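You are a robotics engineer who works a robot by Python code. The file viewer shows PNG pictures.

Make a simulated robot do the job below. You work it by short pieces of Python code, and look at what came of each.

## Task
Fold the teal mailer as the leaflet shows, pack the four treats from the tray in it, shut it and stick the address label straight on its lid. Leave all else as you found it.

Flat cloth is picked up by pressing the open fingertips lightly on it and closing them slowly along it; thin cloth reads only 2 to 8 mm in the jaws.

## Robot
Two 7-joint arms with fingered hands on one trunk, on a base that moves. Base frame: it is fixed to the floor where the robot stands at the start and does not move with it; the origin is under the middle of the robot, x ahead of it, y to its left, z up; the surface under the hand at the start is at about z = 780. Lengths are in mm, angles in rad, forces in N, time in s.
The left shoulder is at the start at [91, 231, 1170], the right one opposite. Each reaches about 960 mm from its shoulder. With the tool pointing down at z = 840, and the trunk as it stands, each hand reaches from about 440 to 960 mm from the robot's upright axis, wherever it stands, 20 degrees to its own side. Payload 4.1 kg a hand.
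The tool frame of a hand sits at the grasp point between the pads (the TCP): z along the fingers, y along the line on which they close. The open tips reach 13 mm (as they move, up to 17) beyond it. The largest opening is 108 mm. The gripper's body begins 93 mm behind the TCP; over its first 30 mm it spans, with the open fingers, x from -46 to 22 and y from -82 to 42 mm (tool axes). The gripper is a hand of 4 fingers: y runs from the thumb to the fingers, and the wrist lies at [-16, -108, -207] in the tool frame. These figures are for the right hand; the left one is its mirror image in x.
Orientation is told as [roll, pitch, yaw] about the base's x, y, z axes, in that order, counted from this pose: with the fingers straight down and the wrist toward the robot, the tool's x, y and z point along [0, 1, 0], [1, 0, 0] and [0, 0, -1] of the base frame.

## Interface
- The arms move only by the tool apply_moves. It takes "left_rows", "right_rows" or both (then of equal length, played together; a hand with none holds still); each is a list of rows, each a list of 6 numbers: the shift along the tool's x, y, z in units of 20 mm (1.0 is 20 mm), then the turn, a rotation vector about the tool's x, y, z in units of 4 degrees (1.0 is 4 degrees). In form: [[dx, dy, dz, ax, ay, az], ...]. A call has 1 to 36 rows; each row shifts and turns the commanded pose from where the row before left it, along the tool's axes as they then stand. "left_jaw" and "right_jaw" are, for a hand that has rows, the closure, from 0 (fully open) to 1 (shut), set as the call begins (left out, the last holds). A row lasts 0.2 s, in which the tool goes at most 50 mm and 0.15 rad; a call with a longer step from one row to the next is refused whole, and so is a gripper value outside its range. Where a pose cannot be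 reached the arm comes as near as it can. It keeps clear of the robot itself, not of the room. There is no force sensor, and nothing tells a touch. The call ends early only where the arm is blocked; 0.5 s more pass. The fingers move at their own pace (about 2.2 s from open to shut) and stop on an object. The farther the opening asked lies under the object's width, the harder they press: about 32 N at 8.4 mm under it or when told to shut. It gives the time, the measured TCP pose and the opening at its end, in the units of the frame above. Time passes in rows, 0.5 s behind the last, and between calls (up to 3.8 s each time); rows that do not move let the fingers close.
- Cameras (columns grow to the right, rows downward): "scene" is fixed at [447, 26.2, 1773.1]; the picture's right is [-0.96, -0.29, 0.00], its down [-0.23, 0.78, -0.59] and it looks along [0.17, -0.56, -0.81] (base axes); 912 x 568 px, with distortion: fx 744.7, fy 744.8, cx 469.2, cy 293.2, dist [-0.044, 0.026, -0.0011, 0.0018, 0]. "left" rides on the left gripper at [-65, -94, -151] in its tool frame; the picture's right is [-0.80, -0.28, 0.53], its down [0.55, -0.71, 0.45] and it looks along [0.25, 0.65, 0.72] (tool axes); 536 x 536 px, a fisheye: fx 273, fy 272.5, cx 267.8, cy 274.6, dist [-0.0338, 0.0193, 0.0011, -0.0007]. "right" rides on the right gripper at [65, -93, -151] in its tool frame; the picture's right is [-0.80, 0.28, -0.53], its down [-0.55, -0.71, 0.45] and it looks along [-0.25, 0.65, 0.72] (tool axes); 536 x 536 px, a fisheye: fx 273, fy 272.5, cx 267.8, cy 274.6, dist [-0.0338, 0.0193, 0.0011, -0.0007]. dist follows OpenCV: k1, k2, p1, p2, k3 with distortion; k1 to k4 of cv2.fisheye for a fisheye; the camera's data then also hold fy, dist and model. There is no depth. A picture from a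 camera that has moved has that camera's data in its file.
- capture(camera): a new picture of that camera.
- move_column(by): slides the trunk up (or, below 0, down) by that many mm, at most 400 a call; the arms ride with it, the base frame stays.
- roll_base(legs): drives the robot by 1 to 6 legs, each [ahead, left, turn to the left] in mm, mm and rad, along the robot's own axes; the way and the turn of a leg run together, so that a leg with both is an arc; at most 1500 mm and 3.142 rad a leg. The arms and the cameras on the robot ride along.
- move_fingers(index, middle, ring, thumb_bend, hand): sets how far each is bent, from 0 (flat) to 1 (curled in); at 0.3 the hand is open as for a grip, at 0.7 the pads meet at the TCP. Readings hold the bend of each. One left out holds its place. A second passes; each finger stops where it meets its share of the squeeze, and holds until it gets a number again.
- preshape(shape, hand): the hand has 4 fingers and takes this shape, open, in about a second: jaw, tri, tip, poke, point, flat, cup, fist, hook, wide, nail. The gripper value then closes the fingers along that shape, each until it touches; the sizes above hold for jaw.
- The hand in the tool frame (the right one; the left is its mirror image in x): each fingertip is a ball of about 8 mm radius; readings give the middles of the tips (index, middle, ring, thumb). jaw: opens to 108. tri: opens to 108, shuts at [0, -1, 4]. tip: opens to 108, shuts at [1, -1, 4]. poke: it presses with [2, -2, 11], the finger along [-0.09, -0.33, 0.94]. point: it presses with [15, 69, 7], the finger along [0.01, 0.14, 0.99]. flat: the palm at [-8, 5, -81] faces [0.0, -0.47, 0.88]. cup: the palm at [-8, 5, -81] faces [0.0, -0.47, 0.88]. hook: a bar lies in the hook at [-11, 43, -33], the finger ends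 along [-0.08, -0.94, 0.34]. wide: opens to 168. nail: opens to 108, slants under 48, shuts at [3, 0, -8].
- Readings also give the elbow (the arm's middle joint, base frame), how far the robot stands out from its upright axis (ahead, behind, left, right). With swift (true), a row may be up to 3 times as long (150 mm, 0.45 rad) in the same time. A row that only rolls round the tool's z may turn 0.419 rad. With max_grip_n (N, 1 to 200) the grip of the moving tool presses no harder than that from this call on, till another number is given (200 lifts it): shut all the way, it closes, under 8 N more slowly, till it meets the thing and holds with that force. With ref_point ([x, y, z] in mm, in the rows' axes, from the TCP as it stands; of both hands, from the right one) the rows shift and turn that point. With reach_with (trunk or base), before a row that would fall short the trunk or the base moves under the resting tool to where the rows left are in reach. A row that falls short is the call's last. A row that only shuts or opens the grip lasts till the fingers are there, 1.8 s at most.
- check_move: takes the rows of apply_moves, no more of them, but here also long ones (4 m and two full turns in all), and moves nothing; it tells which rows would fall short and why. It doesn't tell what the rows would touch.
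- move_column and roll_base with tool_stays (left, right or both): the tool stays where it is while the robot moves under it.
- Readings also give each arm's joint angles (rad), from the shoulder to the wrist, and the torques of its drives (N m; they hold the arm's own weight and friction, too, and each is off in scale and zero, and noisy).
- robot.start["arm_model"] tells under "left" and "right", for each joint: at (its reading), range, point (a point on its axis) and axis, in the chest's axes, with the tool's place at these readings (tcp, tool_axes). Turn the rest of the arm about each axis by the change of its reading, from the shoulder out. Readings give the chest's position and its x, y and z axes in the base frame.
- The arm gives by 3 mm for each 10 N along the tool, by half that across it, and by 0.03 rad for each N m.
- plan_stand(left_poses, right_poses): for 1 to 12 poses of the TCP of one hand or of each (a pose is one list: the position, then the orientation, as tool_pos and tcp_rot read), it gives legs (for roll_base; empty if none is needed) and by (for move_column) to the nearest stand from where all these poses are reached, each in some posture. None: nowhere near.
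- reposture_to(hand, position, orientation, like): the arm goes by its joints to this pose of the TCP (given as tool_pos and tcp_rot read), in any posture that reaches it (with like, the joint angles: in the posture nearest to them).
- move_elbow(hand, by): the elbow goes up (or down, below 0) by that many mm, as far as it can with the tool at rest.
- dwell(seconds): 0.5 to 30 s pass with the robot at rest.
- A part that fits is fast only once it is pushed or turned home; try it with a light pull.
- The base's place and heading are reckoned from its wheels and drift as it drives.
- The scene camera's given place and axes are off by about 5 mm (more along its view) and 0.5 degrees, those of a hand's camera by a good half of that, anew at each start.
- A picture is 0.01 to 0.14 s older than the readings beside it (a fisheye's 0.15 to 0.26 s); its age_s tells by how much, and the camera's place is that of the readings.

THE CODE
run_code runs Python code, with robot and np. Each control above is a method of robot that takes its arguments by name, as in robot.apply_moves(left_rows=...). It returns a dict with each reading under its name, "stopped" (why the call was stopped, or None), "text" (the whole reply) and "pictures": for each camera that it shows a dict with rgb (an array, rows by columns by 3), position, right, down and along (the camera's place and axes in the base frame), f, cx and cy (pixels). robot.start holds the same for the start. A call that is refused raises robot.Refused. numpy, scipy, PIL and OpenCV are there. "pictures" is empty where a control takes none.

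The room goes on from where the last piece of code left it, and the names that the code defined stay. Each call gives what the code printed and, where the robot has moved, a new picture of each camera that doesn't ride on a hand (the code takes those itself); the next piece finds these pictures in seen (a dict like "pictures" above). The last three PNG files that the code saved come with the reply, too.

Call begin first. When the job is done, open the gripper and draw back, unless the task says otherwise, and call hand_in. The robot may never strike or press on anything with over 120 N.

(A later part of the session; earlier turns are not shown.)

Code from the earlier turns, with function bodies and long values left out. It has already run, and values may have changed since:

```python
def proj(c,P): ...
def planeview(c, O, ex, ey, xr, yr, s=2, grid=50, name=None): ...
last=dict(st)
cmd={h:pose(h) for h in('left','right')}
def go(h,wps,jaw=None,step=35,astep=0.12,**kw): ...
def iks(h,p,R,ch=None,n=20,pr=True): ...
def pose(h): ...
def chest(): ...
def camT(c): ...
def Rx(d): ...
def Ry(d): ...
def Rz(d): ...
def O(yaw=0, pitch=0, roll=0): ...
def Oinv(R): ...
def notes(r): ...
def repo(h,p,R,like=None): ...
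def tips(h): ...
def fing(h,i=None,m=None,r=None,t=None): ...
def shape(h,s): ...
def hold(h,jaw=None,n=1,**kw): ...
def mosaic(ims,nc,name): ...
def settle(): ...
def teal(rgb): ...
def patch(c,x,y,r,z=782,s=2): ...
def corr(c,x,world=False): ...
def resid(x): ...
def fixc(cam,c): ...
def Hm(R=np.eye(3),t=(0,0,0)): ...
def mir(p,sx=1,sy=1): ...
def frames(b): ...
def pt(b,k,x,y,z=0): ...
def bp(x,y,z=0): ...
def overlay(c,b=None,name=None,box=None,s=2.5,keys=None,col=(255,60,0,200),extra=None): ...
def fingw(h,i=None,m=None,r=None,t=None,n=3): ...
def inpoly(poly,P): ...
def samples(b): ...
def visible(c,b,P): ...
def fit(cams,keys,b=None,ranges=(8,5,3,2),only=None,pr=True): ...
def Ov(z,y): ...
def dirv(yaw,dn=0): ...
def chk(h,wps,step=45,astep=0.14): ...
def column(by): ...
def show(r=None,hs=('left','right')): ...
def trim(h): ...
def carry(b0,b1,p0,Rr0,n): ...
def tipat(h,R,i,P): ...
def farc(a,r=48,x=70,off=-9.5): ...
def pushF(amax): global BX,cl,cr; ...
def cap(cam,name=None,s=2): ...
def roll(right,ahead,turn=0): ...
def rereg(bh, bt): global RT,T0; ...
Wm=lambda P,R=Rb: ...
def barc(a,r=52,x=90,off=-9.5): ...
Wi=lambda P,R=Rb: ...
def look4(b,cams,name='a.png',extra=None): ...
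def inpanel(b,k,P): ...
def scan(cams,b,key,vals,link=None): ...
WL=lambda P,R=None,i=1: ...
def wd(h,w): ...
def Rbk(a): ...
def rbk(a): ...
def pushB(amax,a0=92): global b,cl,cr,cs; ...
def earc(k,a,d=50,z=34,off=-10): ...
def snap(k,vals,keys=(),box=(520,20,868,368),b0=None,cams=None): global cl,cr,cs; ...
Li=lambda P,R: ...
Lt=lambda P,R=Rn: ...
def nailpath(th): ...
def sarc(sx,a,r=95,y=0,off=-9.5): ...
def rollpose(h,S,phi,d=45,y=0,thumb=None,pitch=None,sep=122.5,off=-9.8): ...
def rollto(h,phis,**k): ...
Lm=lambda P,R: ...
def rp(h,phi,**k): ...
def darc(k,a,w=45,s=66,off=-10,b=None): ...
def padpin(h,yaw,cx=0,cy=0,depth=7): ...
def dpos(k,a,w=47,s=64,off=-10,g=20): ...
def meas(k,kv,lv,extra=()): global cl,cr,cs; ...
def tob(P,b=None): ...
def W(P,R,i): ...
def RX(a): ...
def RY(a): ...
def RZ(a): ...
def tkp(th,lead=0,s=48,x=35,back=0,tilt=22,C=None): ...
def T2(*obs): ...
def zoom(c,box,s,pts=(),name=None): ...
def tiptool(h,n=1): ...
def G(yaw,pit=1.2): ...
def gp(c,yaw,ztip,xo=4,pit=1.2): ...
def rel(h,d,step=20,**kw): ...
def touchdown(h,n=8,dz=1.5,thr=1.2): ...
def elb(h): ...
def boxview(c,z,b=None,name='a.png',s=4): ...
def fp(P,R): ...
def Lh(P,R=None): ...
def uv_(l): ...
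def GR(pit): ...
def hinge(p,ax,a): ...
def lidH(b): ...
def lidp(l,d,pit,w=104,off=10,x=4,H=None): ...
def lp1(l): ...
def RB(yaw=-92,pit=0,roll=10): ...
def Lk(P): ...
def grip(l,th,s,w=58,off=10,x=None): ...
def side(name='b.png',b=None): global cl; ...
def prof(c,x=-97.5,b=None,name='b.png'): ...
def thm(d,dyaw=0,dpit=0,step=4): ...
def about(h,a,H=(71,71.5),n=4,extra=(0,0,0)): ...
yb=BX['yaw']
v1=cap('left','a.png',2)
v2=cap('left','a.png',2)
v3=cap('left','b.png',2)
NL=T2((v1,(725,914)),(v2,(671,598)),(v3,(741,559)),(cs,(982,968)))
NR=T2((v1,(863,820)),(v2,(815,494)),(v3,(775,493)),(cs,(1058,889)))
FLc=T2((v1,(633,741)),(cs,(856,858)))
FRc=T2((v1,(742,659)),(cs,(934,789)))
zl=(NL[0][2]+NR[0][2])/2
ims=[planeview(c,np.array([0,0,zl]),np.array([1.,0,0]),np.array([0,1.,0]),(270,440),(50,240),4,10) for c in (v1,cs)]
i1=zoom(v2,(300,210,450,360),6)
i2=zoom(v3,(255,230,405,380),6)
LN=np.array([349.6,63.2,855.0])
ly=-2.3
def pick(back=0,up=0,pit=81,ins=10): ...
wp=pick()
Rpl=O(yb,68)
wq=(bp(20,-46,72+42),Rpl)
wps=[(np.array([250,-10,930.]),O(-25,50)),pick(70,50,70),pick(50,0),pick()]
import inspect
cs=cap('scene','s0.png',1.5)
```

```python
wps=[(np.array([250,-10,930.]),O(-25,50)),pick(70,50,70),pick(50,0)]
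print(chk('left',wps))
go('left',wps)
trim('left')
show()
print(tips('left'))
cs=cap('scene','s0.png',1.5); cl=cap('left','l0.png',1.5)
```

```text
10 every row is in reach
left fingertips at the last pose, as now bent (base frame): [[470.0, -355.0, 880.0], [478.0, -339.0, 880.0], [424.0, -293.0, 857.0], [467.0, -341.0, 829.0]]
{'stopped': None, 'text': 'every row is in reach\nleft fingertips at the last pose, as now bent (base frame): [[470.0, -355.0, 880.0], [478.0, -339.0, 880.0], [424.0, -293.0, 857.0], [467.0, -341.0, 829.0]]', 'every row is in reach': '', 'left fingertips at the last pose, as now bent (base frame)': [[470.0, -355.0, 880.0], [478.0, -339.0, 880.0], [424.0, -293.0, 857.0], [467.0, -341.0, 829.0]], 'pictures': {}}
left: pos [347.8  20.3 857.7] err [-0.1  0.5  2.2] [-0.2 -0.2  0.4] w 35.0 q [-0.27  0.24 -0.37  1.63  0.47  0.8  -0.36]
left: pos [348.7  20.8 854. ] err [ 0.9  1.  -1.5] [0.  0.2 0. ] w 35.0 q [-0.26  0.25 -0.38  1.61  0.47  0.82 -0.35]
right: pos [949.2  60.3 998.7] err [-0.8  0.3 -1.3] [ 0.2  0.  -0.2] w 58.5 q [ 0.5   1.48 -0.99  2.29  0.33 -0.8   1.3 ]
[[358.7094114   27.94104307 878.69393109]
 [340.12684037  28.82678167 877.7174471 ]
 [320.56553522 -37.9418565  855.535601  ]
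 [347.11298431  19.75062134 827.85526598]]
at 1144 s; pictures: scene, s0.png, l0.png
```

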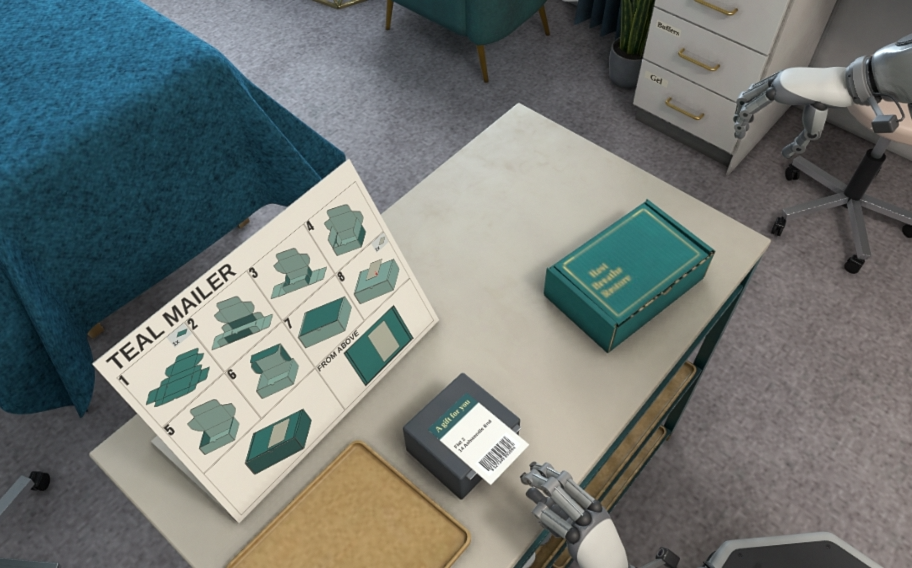

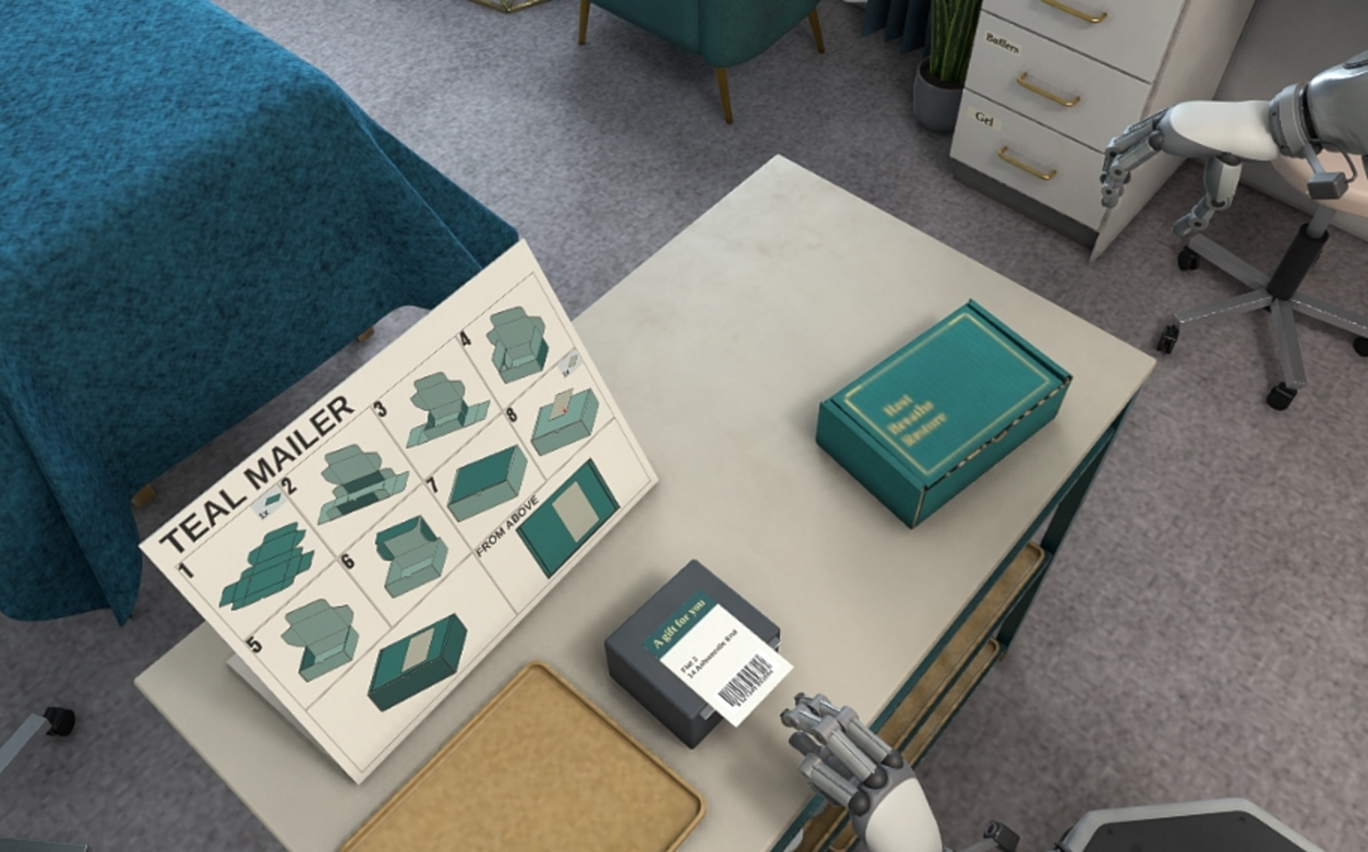

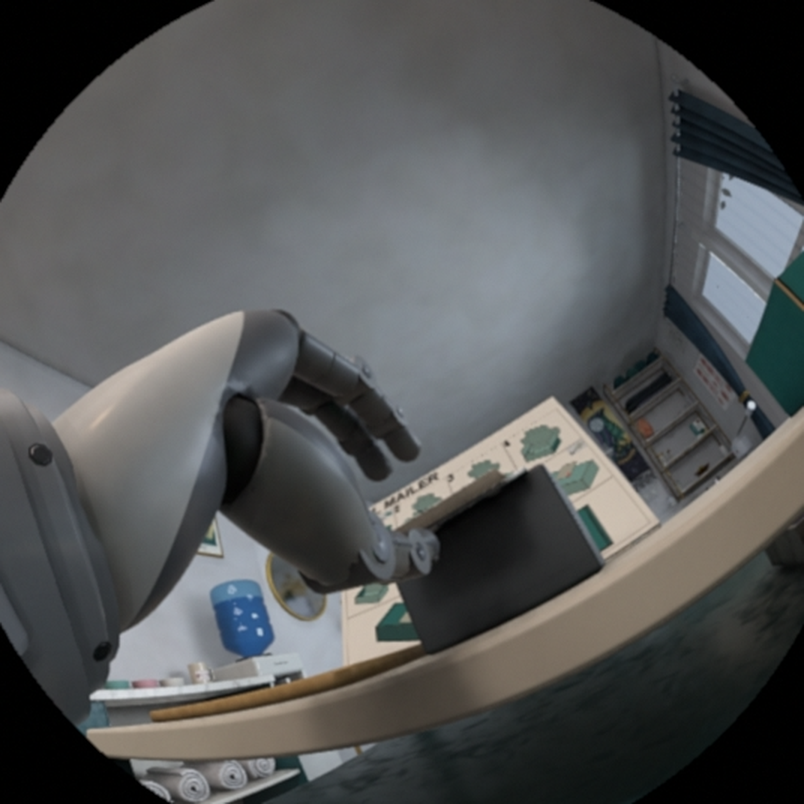

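```python
pts=[np.array(p,float) for p in [(311.8,64.8,855),(387.8,61.8,855)]]
print([proj(cl,p) for p in pts])
zoom(cl,(220,270,400,400),5,pts,'z0.png')
go('left',[pick(15,0)],step=10)
trim('left')
cl=cap('left','l0.png',1.5)
zoom(cl,(200,240,400,400),5,pts,'z1.png')
show(); print(tips('left'))
```

```text
[array([256.98496873, 357.87891415]), array([332.18669706, 312.41001764])]
left: pos [349.   54.8 852.5] err [-0.3  0.1 -3. ] [ 0.1  0.2 -0.1] w 35.0 q [-0.18  0.24 -0.37  1.55  0.48  0.81 -0.35]
left: pos [350.7  52.9 856.7] err [ 1.4 -1.8  1.2] [ 0.2  0.2 -0.1] w 35.0 q [-0.19  0.23 -0.36  1.56  0.48  0.8  -0.35]
right: pos [949.3  60.1 998.8] err [-0.7  0.1 -1.2] [ 0.2  0.1 -0.2] w 58.5 q [ 0.5   1.48 -0.99  2.29  0.33 -0.8   1.3 ]
[[360.66024381  59.98882021 881.41850649]
 [342.07980125  60.91441852 880.43849527]
 [322.39333973  -5.74868337 858.05090766]
 [349.0647604   51.97325706 830.5517638 ]]
at 1146 s; pictures: scene, z0.png, l0.png, z1.png
```

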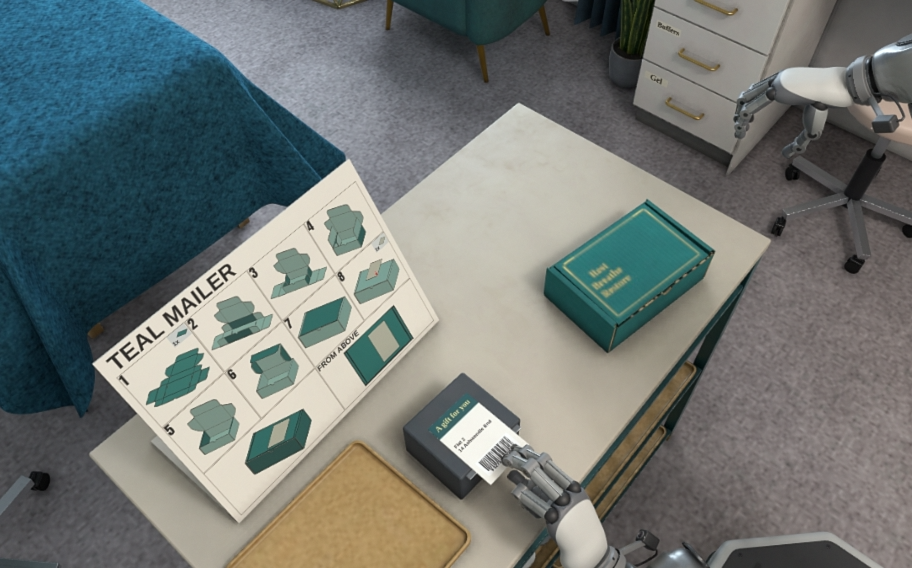

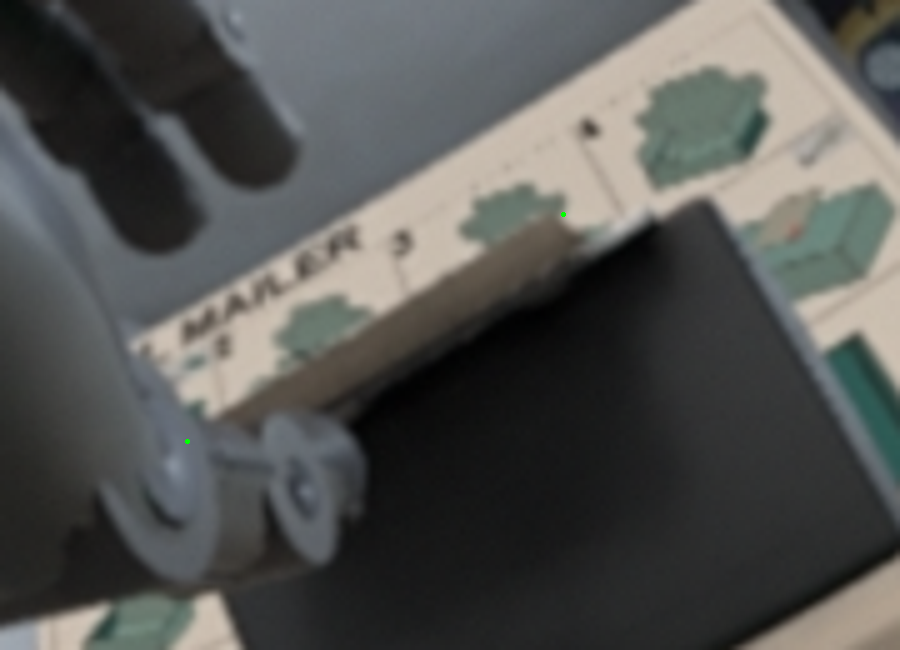

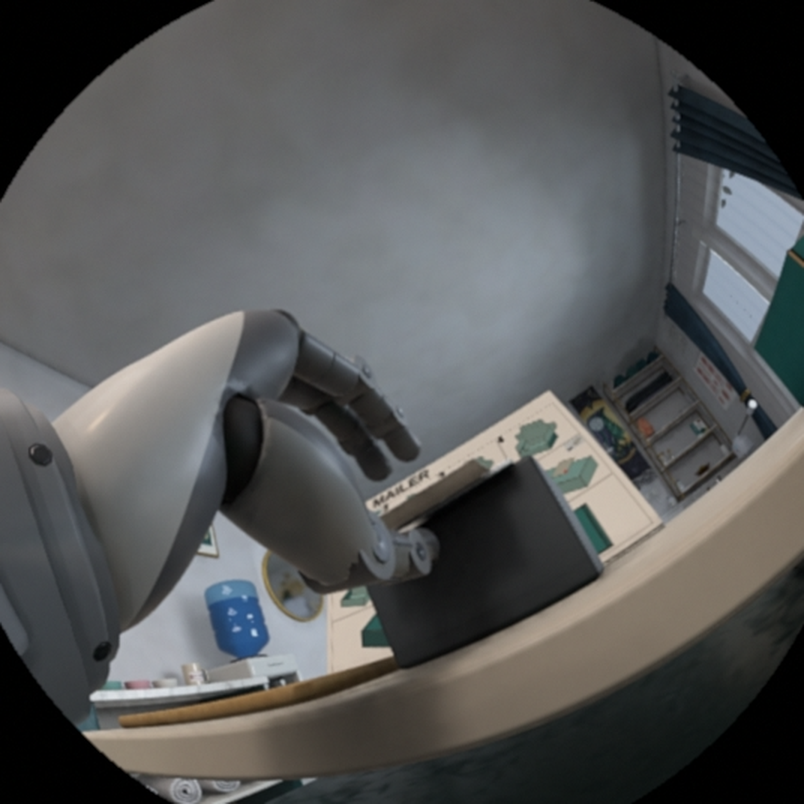

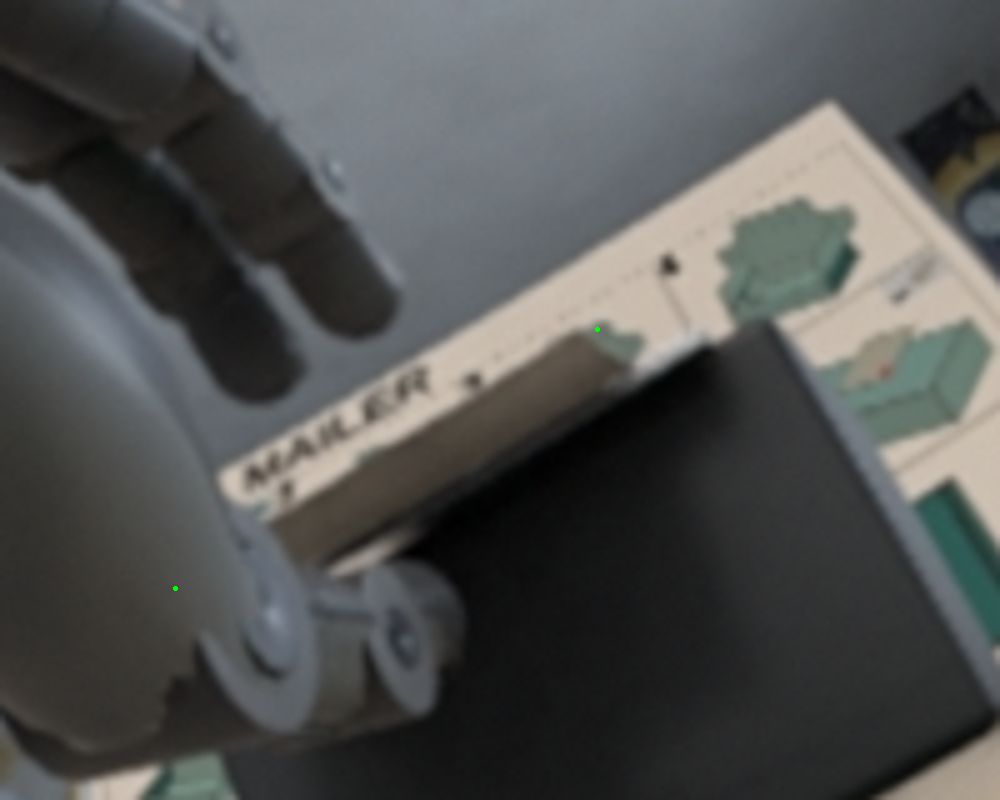

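```python
go('left',[pick()],step=5)
print(pose('left')[0], pick()[0])
hold('left',0.86,4,max_grip_n=12)
print(pose('left')[0]); print(tips('left'))
cl=cap('left','l0.png',1.5)
zoom(cl,(200,240,400,400),5,pts,'z1.png')
cs=cap('scene','s0.png',1)
zoom(cs,(400,370,620,540),5,[],'z0.png')
```

```text
left: pos [350.8  69.4 855.3] err [ 1.  -0.4 -0.2] [0.1 0.2 0. ] w 35.0 q [-0.16  0.23 -0.36  1.53  0.48  0.79 -0.35]
[350.84534395  69.35124101 855.3       ] [349.86258596  69.73781966 855.54752063]
[350.76960046  68.77308625 855.1       ]
[[361.17578516  74.89615772 868.73228946]
 [340.65195591  74.75562335 868.84490882]
 [321.24185813   9.21550706 856.23454562]
 [350.86095042  69.59688716 840.09923311]]
at 1149 s; pictures: scene, z1.png, s0.png, z0.png
```

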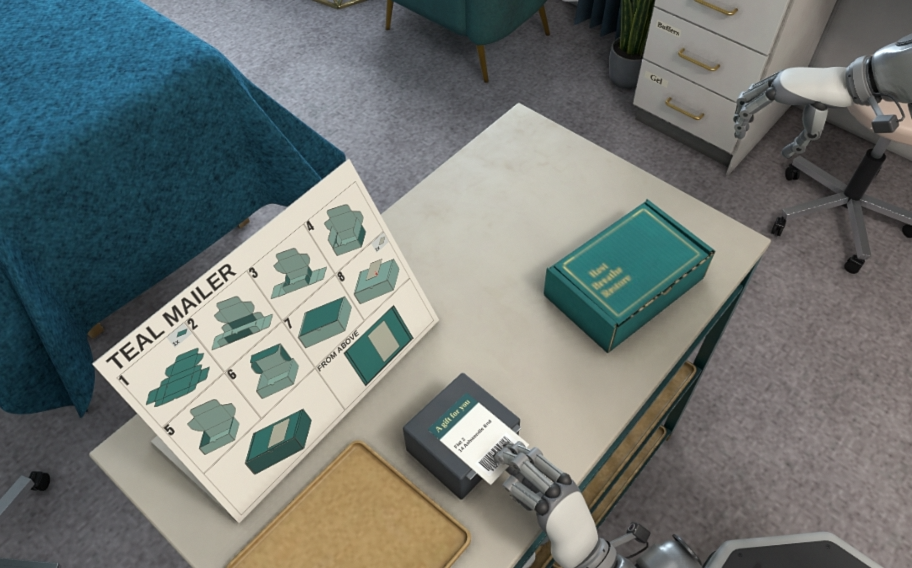

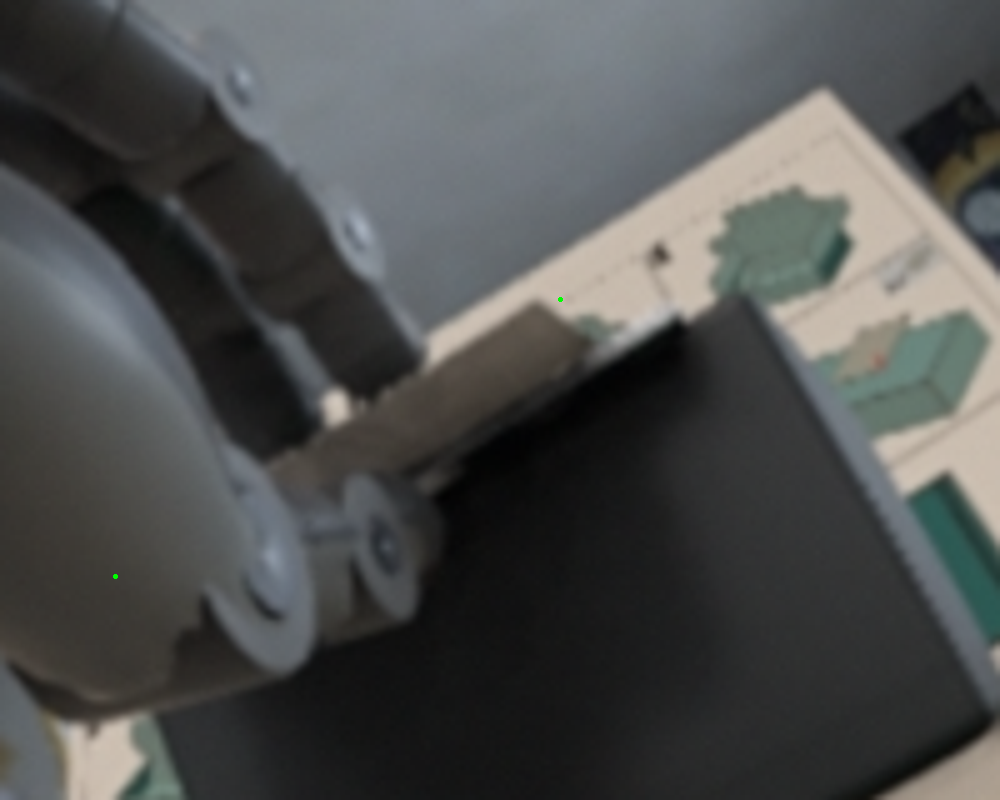

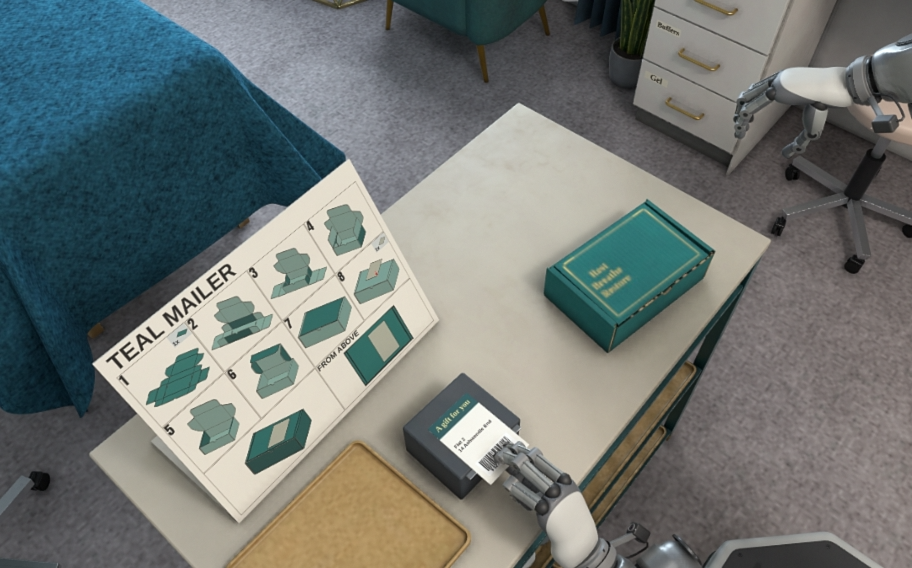

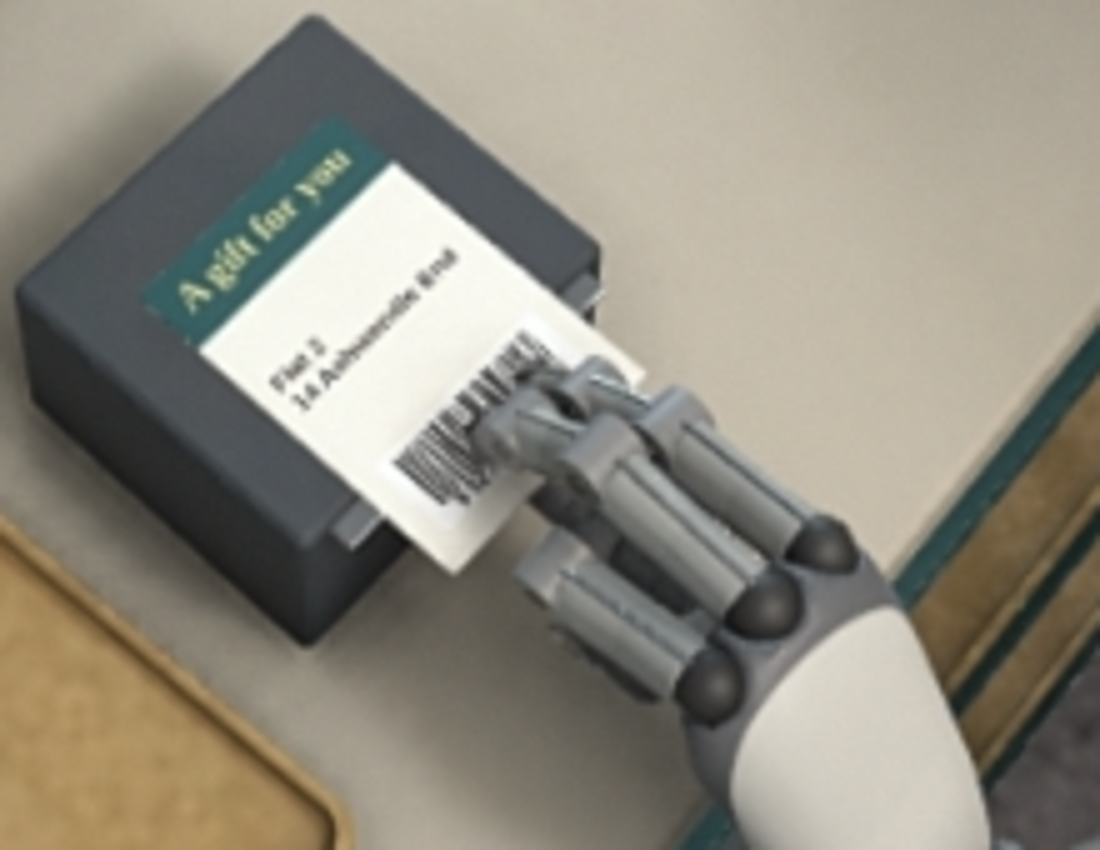

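```python
go('left',[pick(-2.5,0)],step=3)
hold('left',1.0,5,max_grip_n=12)
show(); print(tips('left'))
cl=cap('left','l0.png',1.5)
zoom(cl,(200,240,400,400),5,pts,'z1.png')
cs=cap('scene','s0.png',1)
zoom(cs,(400,370,620,540),5,[],'z0.png')
```

```text
left: pos [352.4  72.  855.7] err [ 2.5 -0.2  0.2] [0.3 0.2 0. ] w 14.9 q [-0.15  0.23 -0.36  1.52  0.49  0.79 -0.35]
left: pos [352.3  72.2 856. ] err [ 2.4 -0.1  0.5] [0.3 0.2 0. ] w 0.3 q [-0.15  0.23 -0.36  1.52  0.49  0.79 -0.35]
right: pos [949.3  60.3 998.7] err [-0.7  0.3 -1.3] [ 0.2  0.1 -0.2] w 58.5 q [ 0.5   1.48 -0.99  2.29  0.33 -0.8   1.3 ]
[[362.35172947  76.87159422 860.75027405]
 [342.95248137  77.23134152 861.38253591]
 [322.61712993   1.83568952 862.3360251 ]
 [353.64445626  72.73035701 850.03516567]]
at 1151 s; pictures: scene, z1.png, s0.png, z0.png
```

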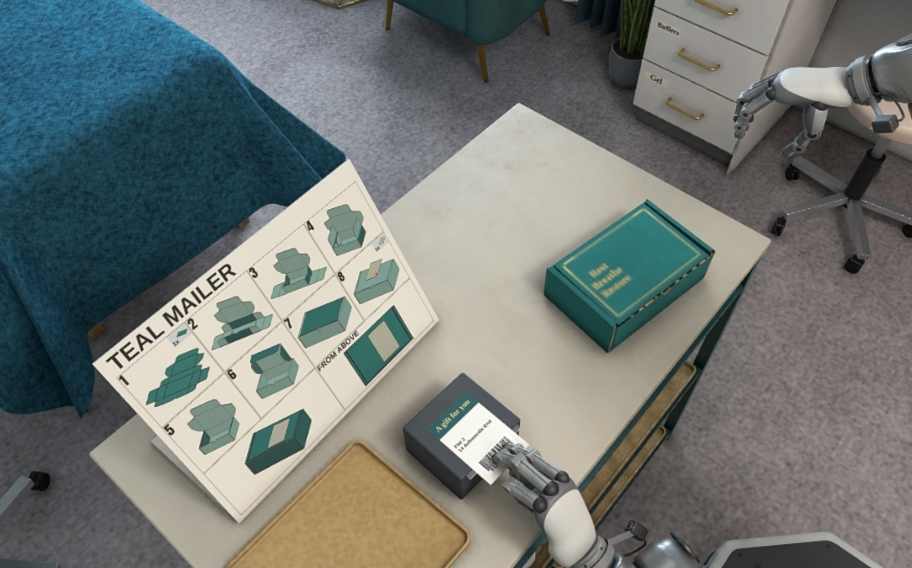

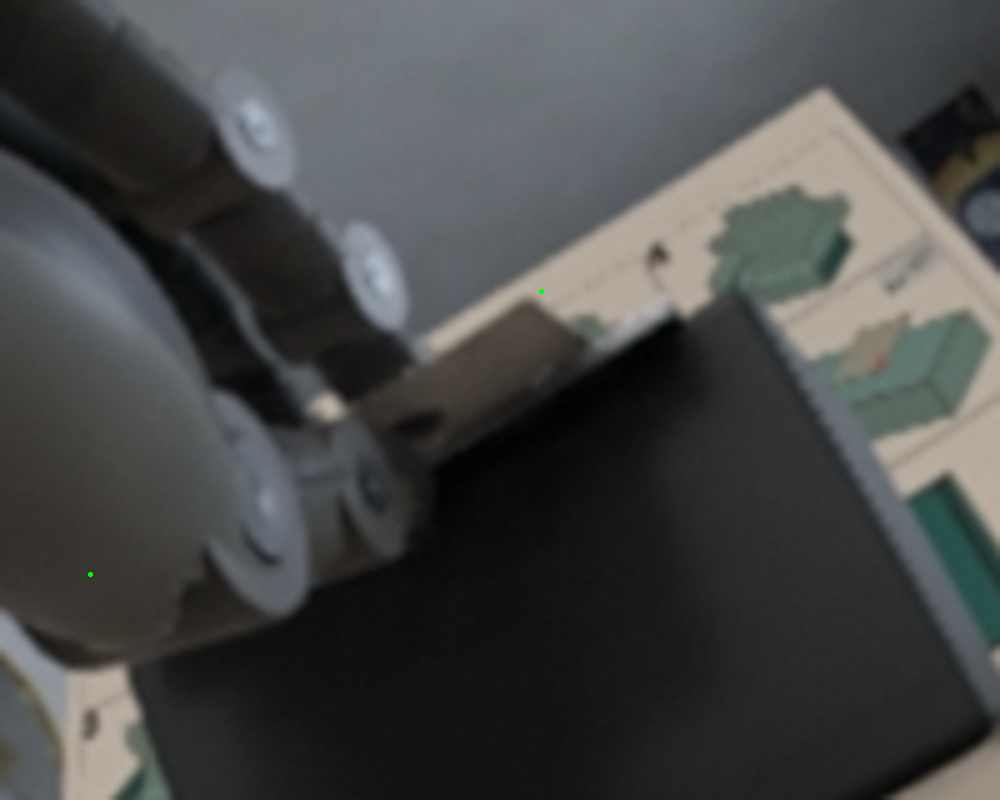

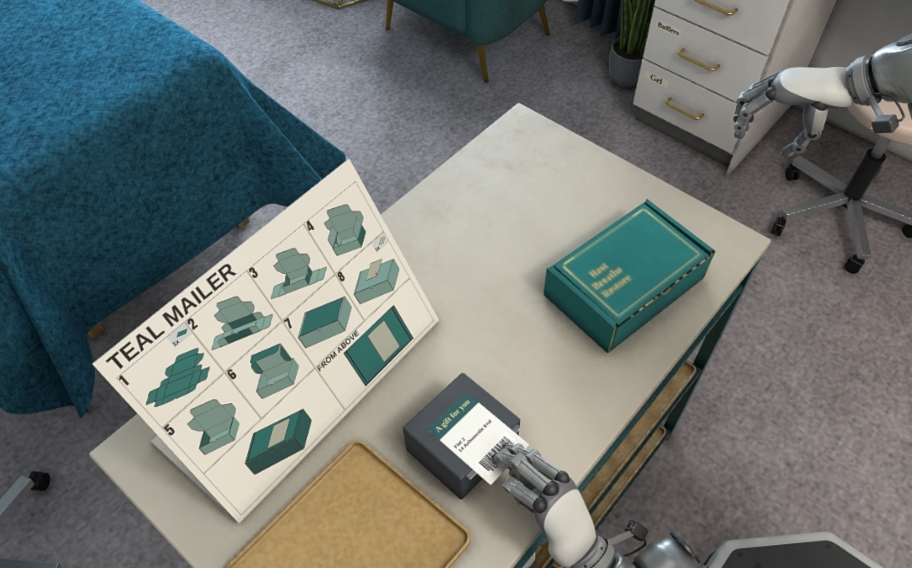

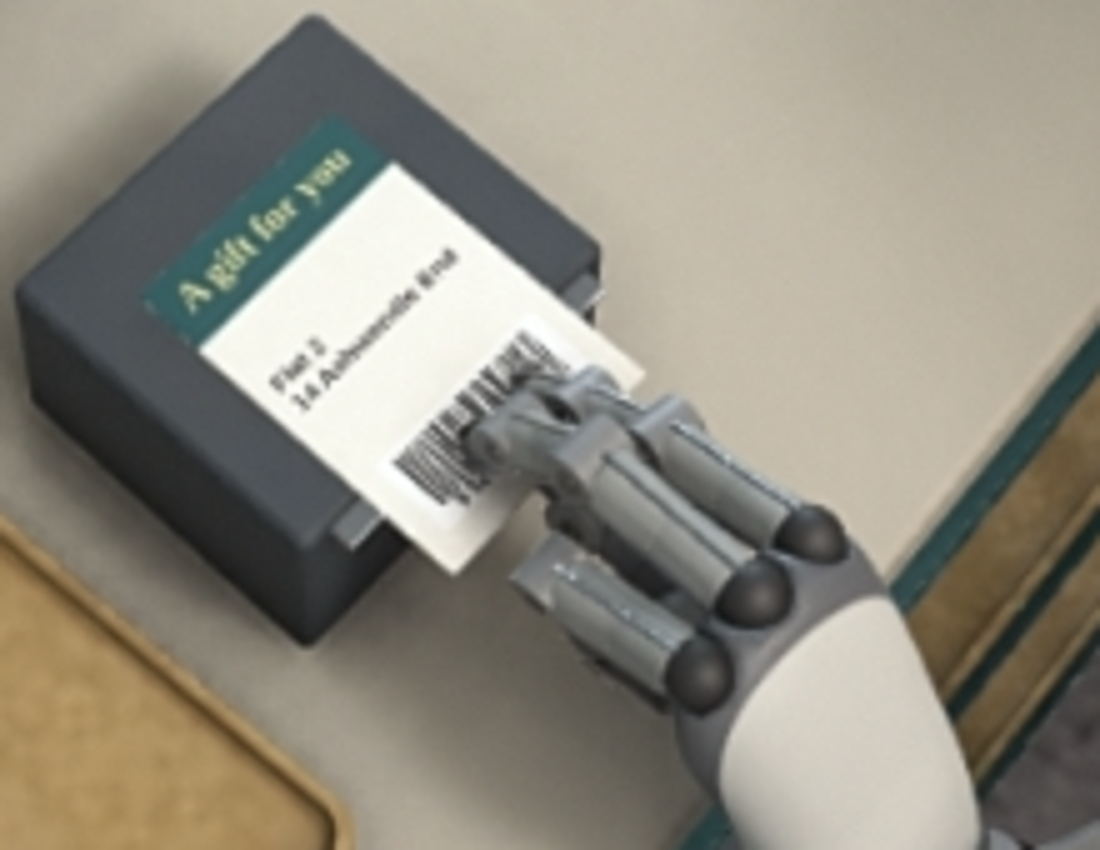

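```python
P0,R0=pose('left'); Pg,Rg=P0.copy(),R0.copy()
go('left',[pick(-1,8)],step=2)
show(); print(tips('left'))
cl=cap('left','l0.png',1.5)
zoom(cl,(200,240,400,400),5,pts,'z1.png')
cs=cap('scene','s0.png',1)
zoom(cs,(400,370,620,540),5,[],'z0.png')
```

```text
left: pos [352.4  71.3 865. ] err [2.5 0.6 1.5] [ 61.4 -63.4  71.5] w 0.3 q [-0.16  0.22 -0.35  1.57  0.48  0.76 -0.36]
left: pos [352.4  71.3 865. ] err [2.5 0.6 1.5] [ 61.4 -63.4  71.5] w 0.3 q [-0.16  0.22 -0.35  1.57  0.48  0.76 -0.36]
right: pos [949.3  60.2 998.7] err [-0.7  0.2 -1.3] [54.6 58.1 80.8] w 58.5 q [ 0.5   1.48 -0.99  2.29  0.33 -0.8   1.3 ]
[[348.03533945  68.44621467 876.10115506]
 [346.76769356  66.02426867 856.17485958]
 [421.29983438  57.51935392 836.34769612]
 [351.54216054  78.86124337 864.5811992 ]]
at 1153 s; pictures: scene, z1.png, s0.png, z0.png
```

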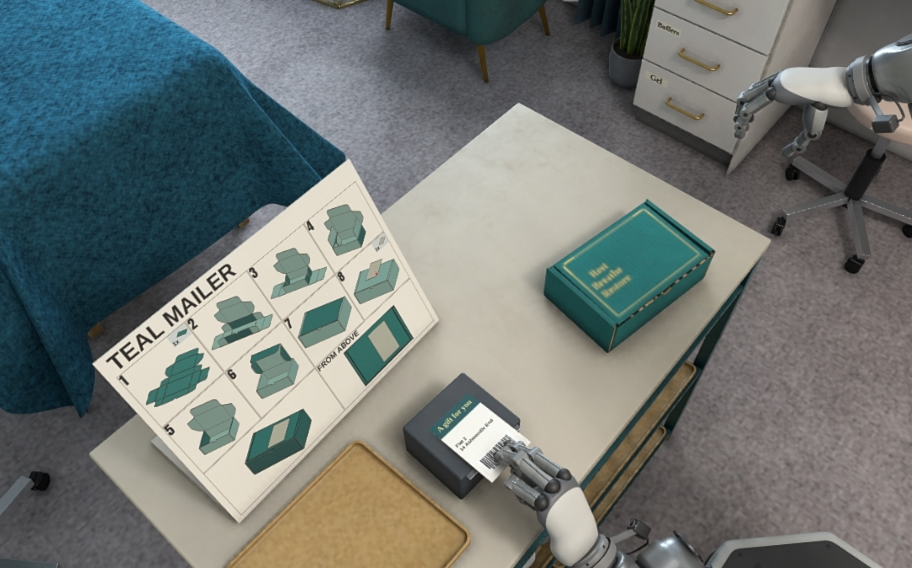

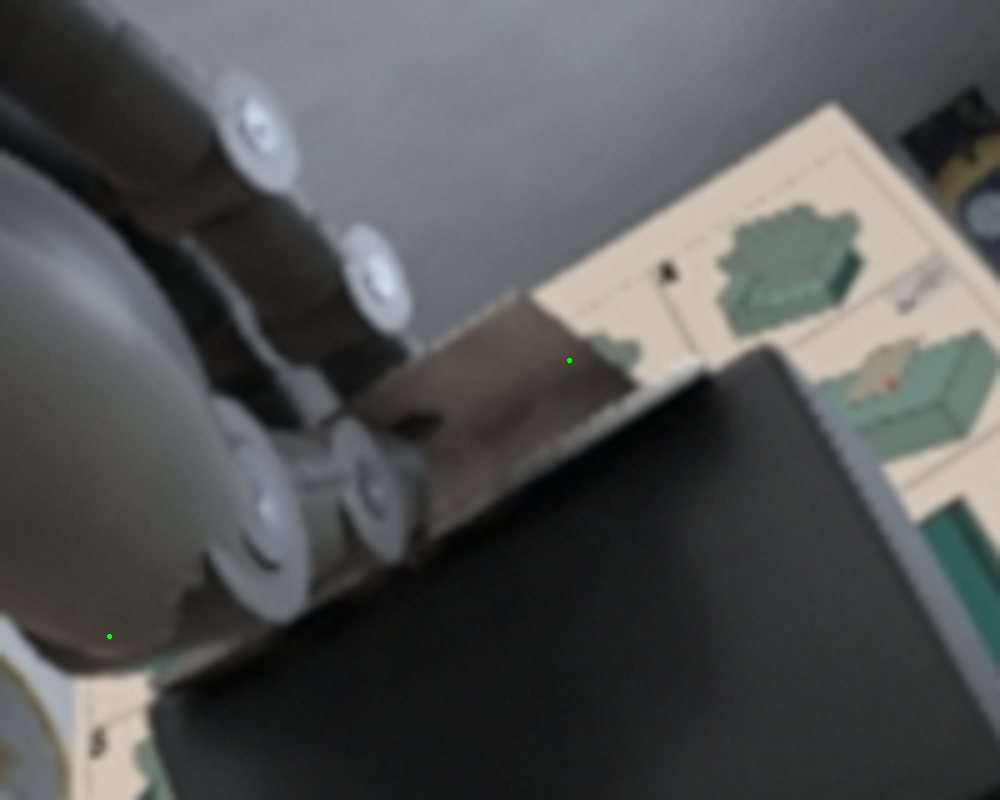

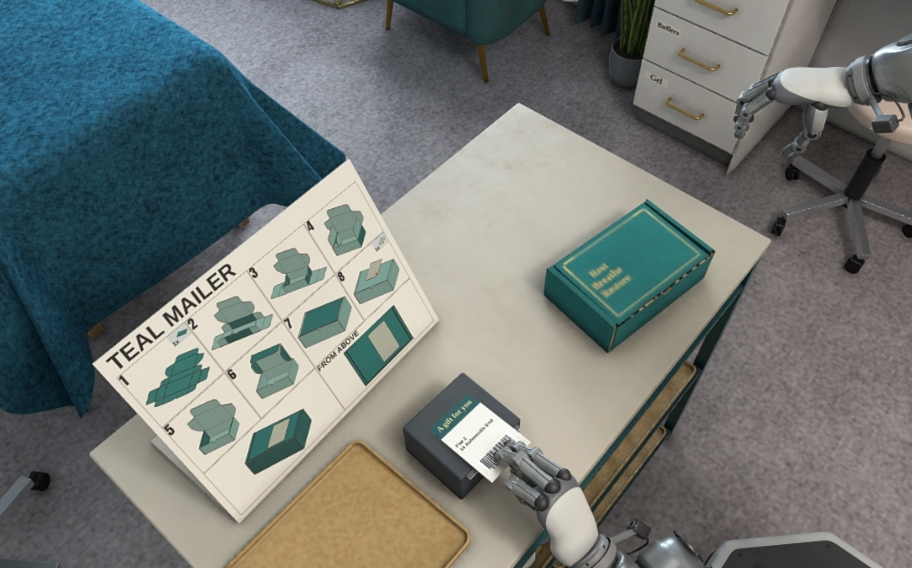

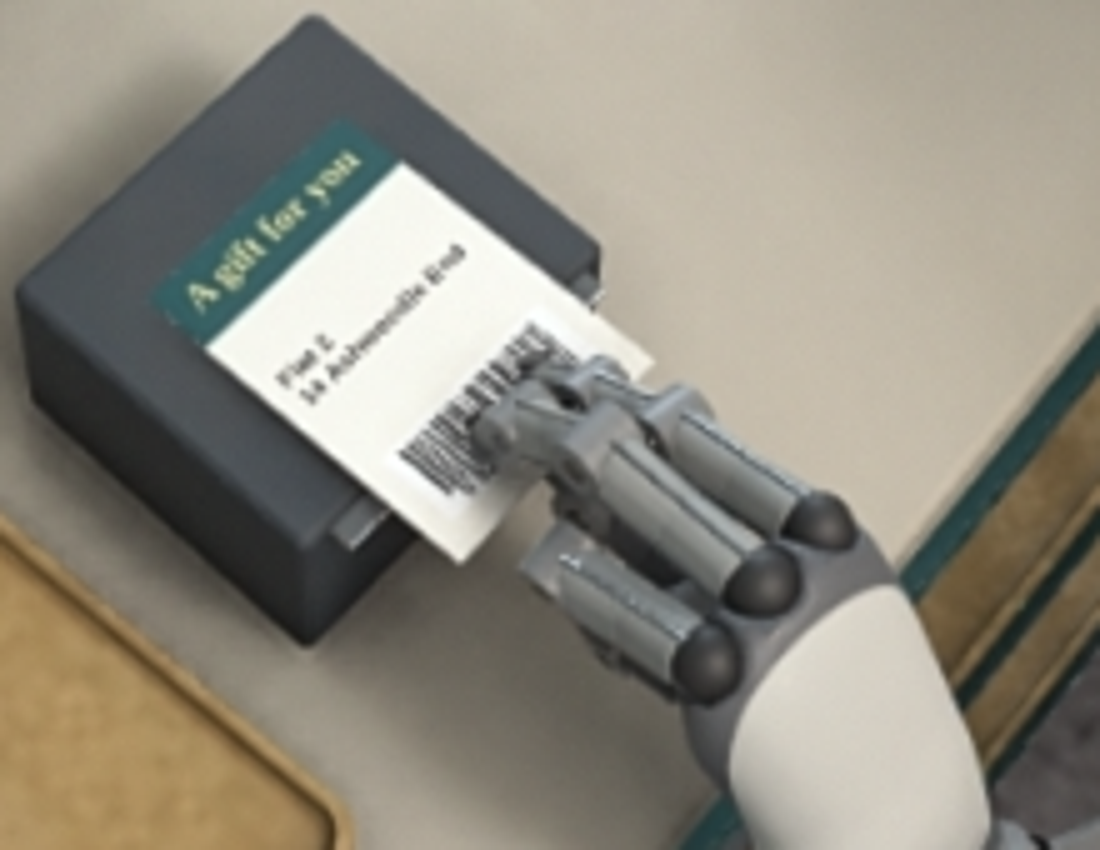

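```python
import types
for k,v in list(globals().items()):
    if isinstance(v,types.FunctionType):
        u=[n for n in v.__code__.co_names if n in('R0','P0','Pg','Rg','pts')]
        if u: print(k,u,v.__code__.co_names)
R0=np.array([[0,1,0],[1,0,0],[0,0,-1.]])
show(); print(tips('left')); print(cmd['left'])
```

```text
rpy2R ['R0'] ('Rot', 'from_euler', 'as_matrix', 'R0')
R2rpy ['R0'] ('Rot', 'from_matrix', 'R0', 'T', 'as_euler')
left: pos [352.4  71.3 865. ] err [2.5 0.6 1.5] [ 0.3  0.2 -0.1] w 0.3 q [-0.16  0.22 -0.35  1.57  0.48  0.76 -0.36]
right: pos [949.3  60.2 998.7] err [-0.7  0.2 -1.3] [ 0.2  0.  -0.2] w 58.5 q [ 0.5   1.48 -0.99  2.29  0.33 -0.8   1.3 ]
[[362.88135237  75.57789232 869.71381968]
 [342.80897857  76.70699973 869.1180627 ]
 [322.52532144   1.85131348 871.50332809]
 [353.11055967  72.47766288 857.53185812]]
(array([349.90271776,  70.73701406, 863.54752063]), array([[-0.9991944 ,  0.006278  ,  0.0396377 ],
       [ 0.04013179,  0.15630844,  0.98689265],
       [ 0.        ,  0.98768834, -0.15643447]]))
at 1153 s; pictures: none, as the robot has not moved
```

```python
ims=[]
for up in (20,35,55):
    go('left',[pick(2,up)],step=4)
    cl=cap('left','l0.png',1); cs=cap('scene','s0.png',1)
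    ims.append(zoom(cl,(200,240,420,410),3,[],'z1.png')); ims.append(zoom(cs,(400,350,620,520),3,[],'z0.png'))
    print(tips('left')[[0,1,3]].round(1).tolist())
mosaic(ims,2,'m.png')
```

```text
left: pos [351.   67.8 876.4] err [1.2 0.  0.9] [0.  0.2 0. ] w 0.3 q [-0.18  0.22 -0.34  1.62  0.48  0.72 -0.36]
[[361.5, 72.1, 881.1], [341.4, 73.2, 880.5], [351.7, 68.9, 868.9]]
left: pos [351.5  66.9 892.4] err [ 1.7 -0.8  1.9] [0.  0.2 0. ] w 0.3 q [-0.2   0.22 -0.32  1.67  0.48  0.68 -0.37]
[[362.0, 71.2, 897.1], [341.9, 72.3, 896.5], [352.2, 69.4, 886.1]]
left: pos [352.3  67.5 911.9] err [ 2.5 -0.3  1.4] [ 0.   0.2 -0.1] w 0.3 q [-0.21  0.21 -0.3   1.74  0.47  0.61 -0.38]
[[362.8, 71.7, 916.6], [342.7, 72.9, 916.0], [353.3, 68.7, 905.2]]
at 1157 s; pictures: scene, z1.png, z0.png, m.png
```

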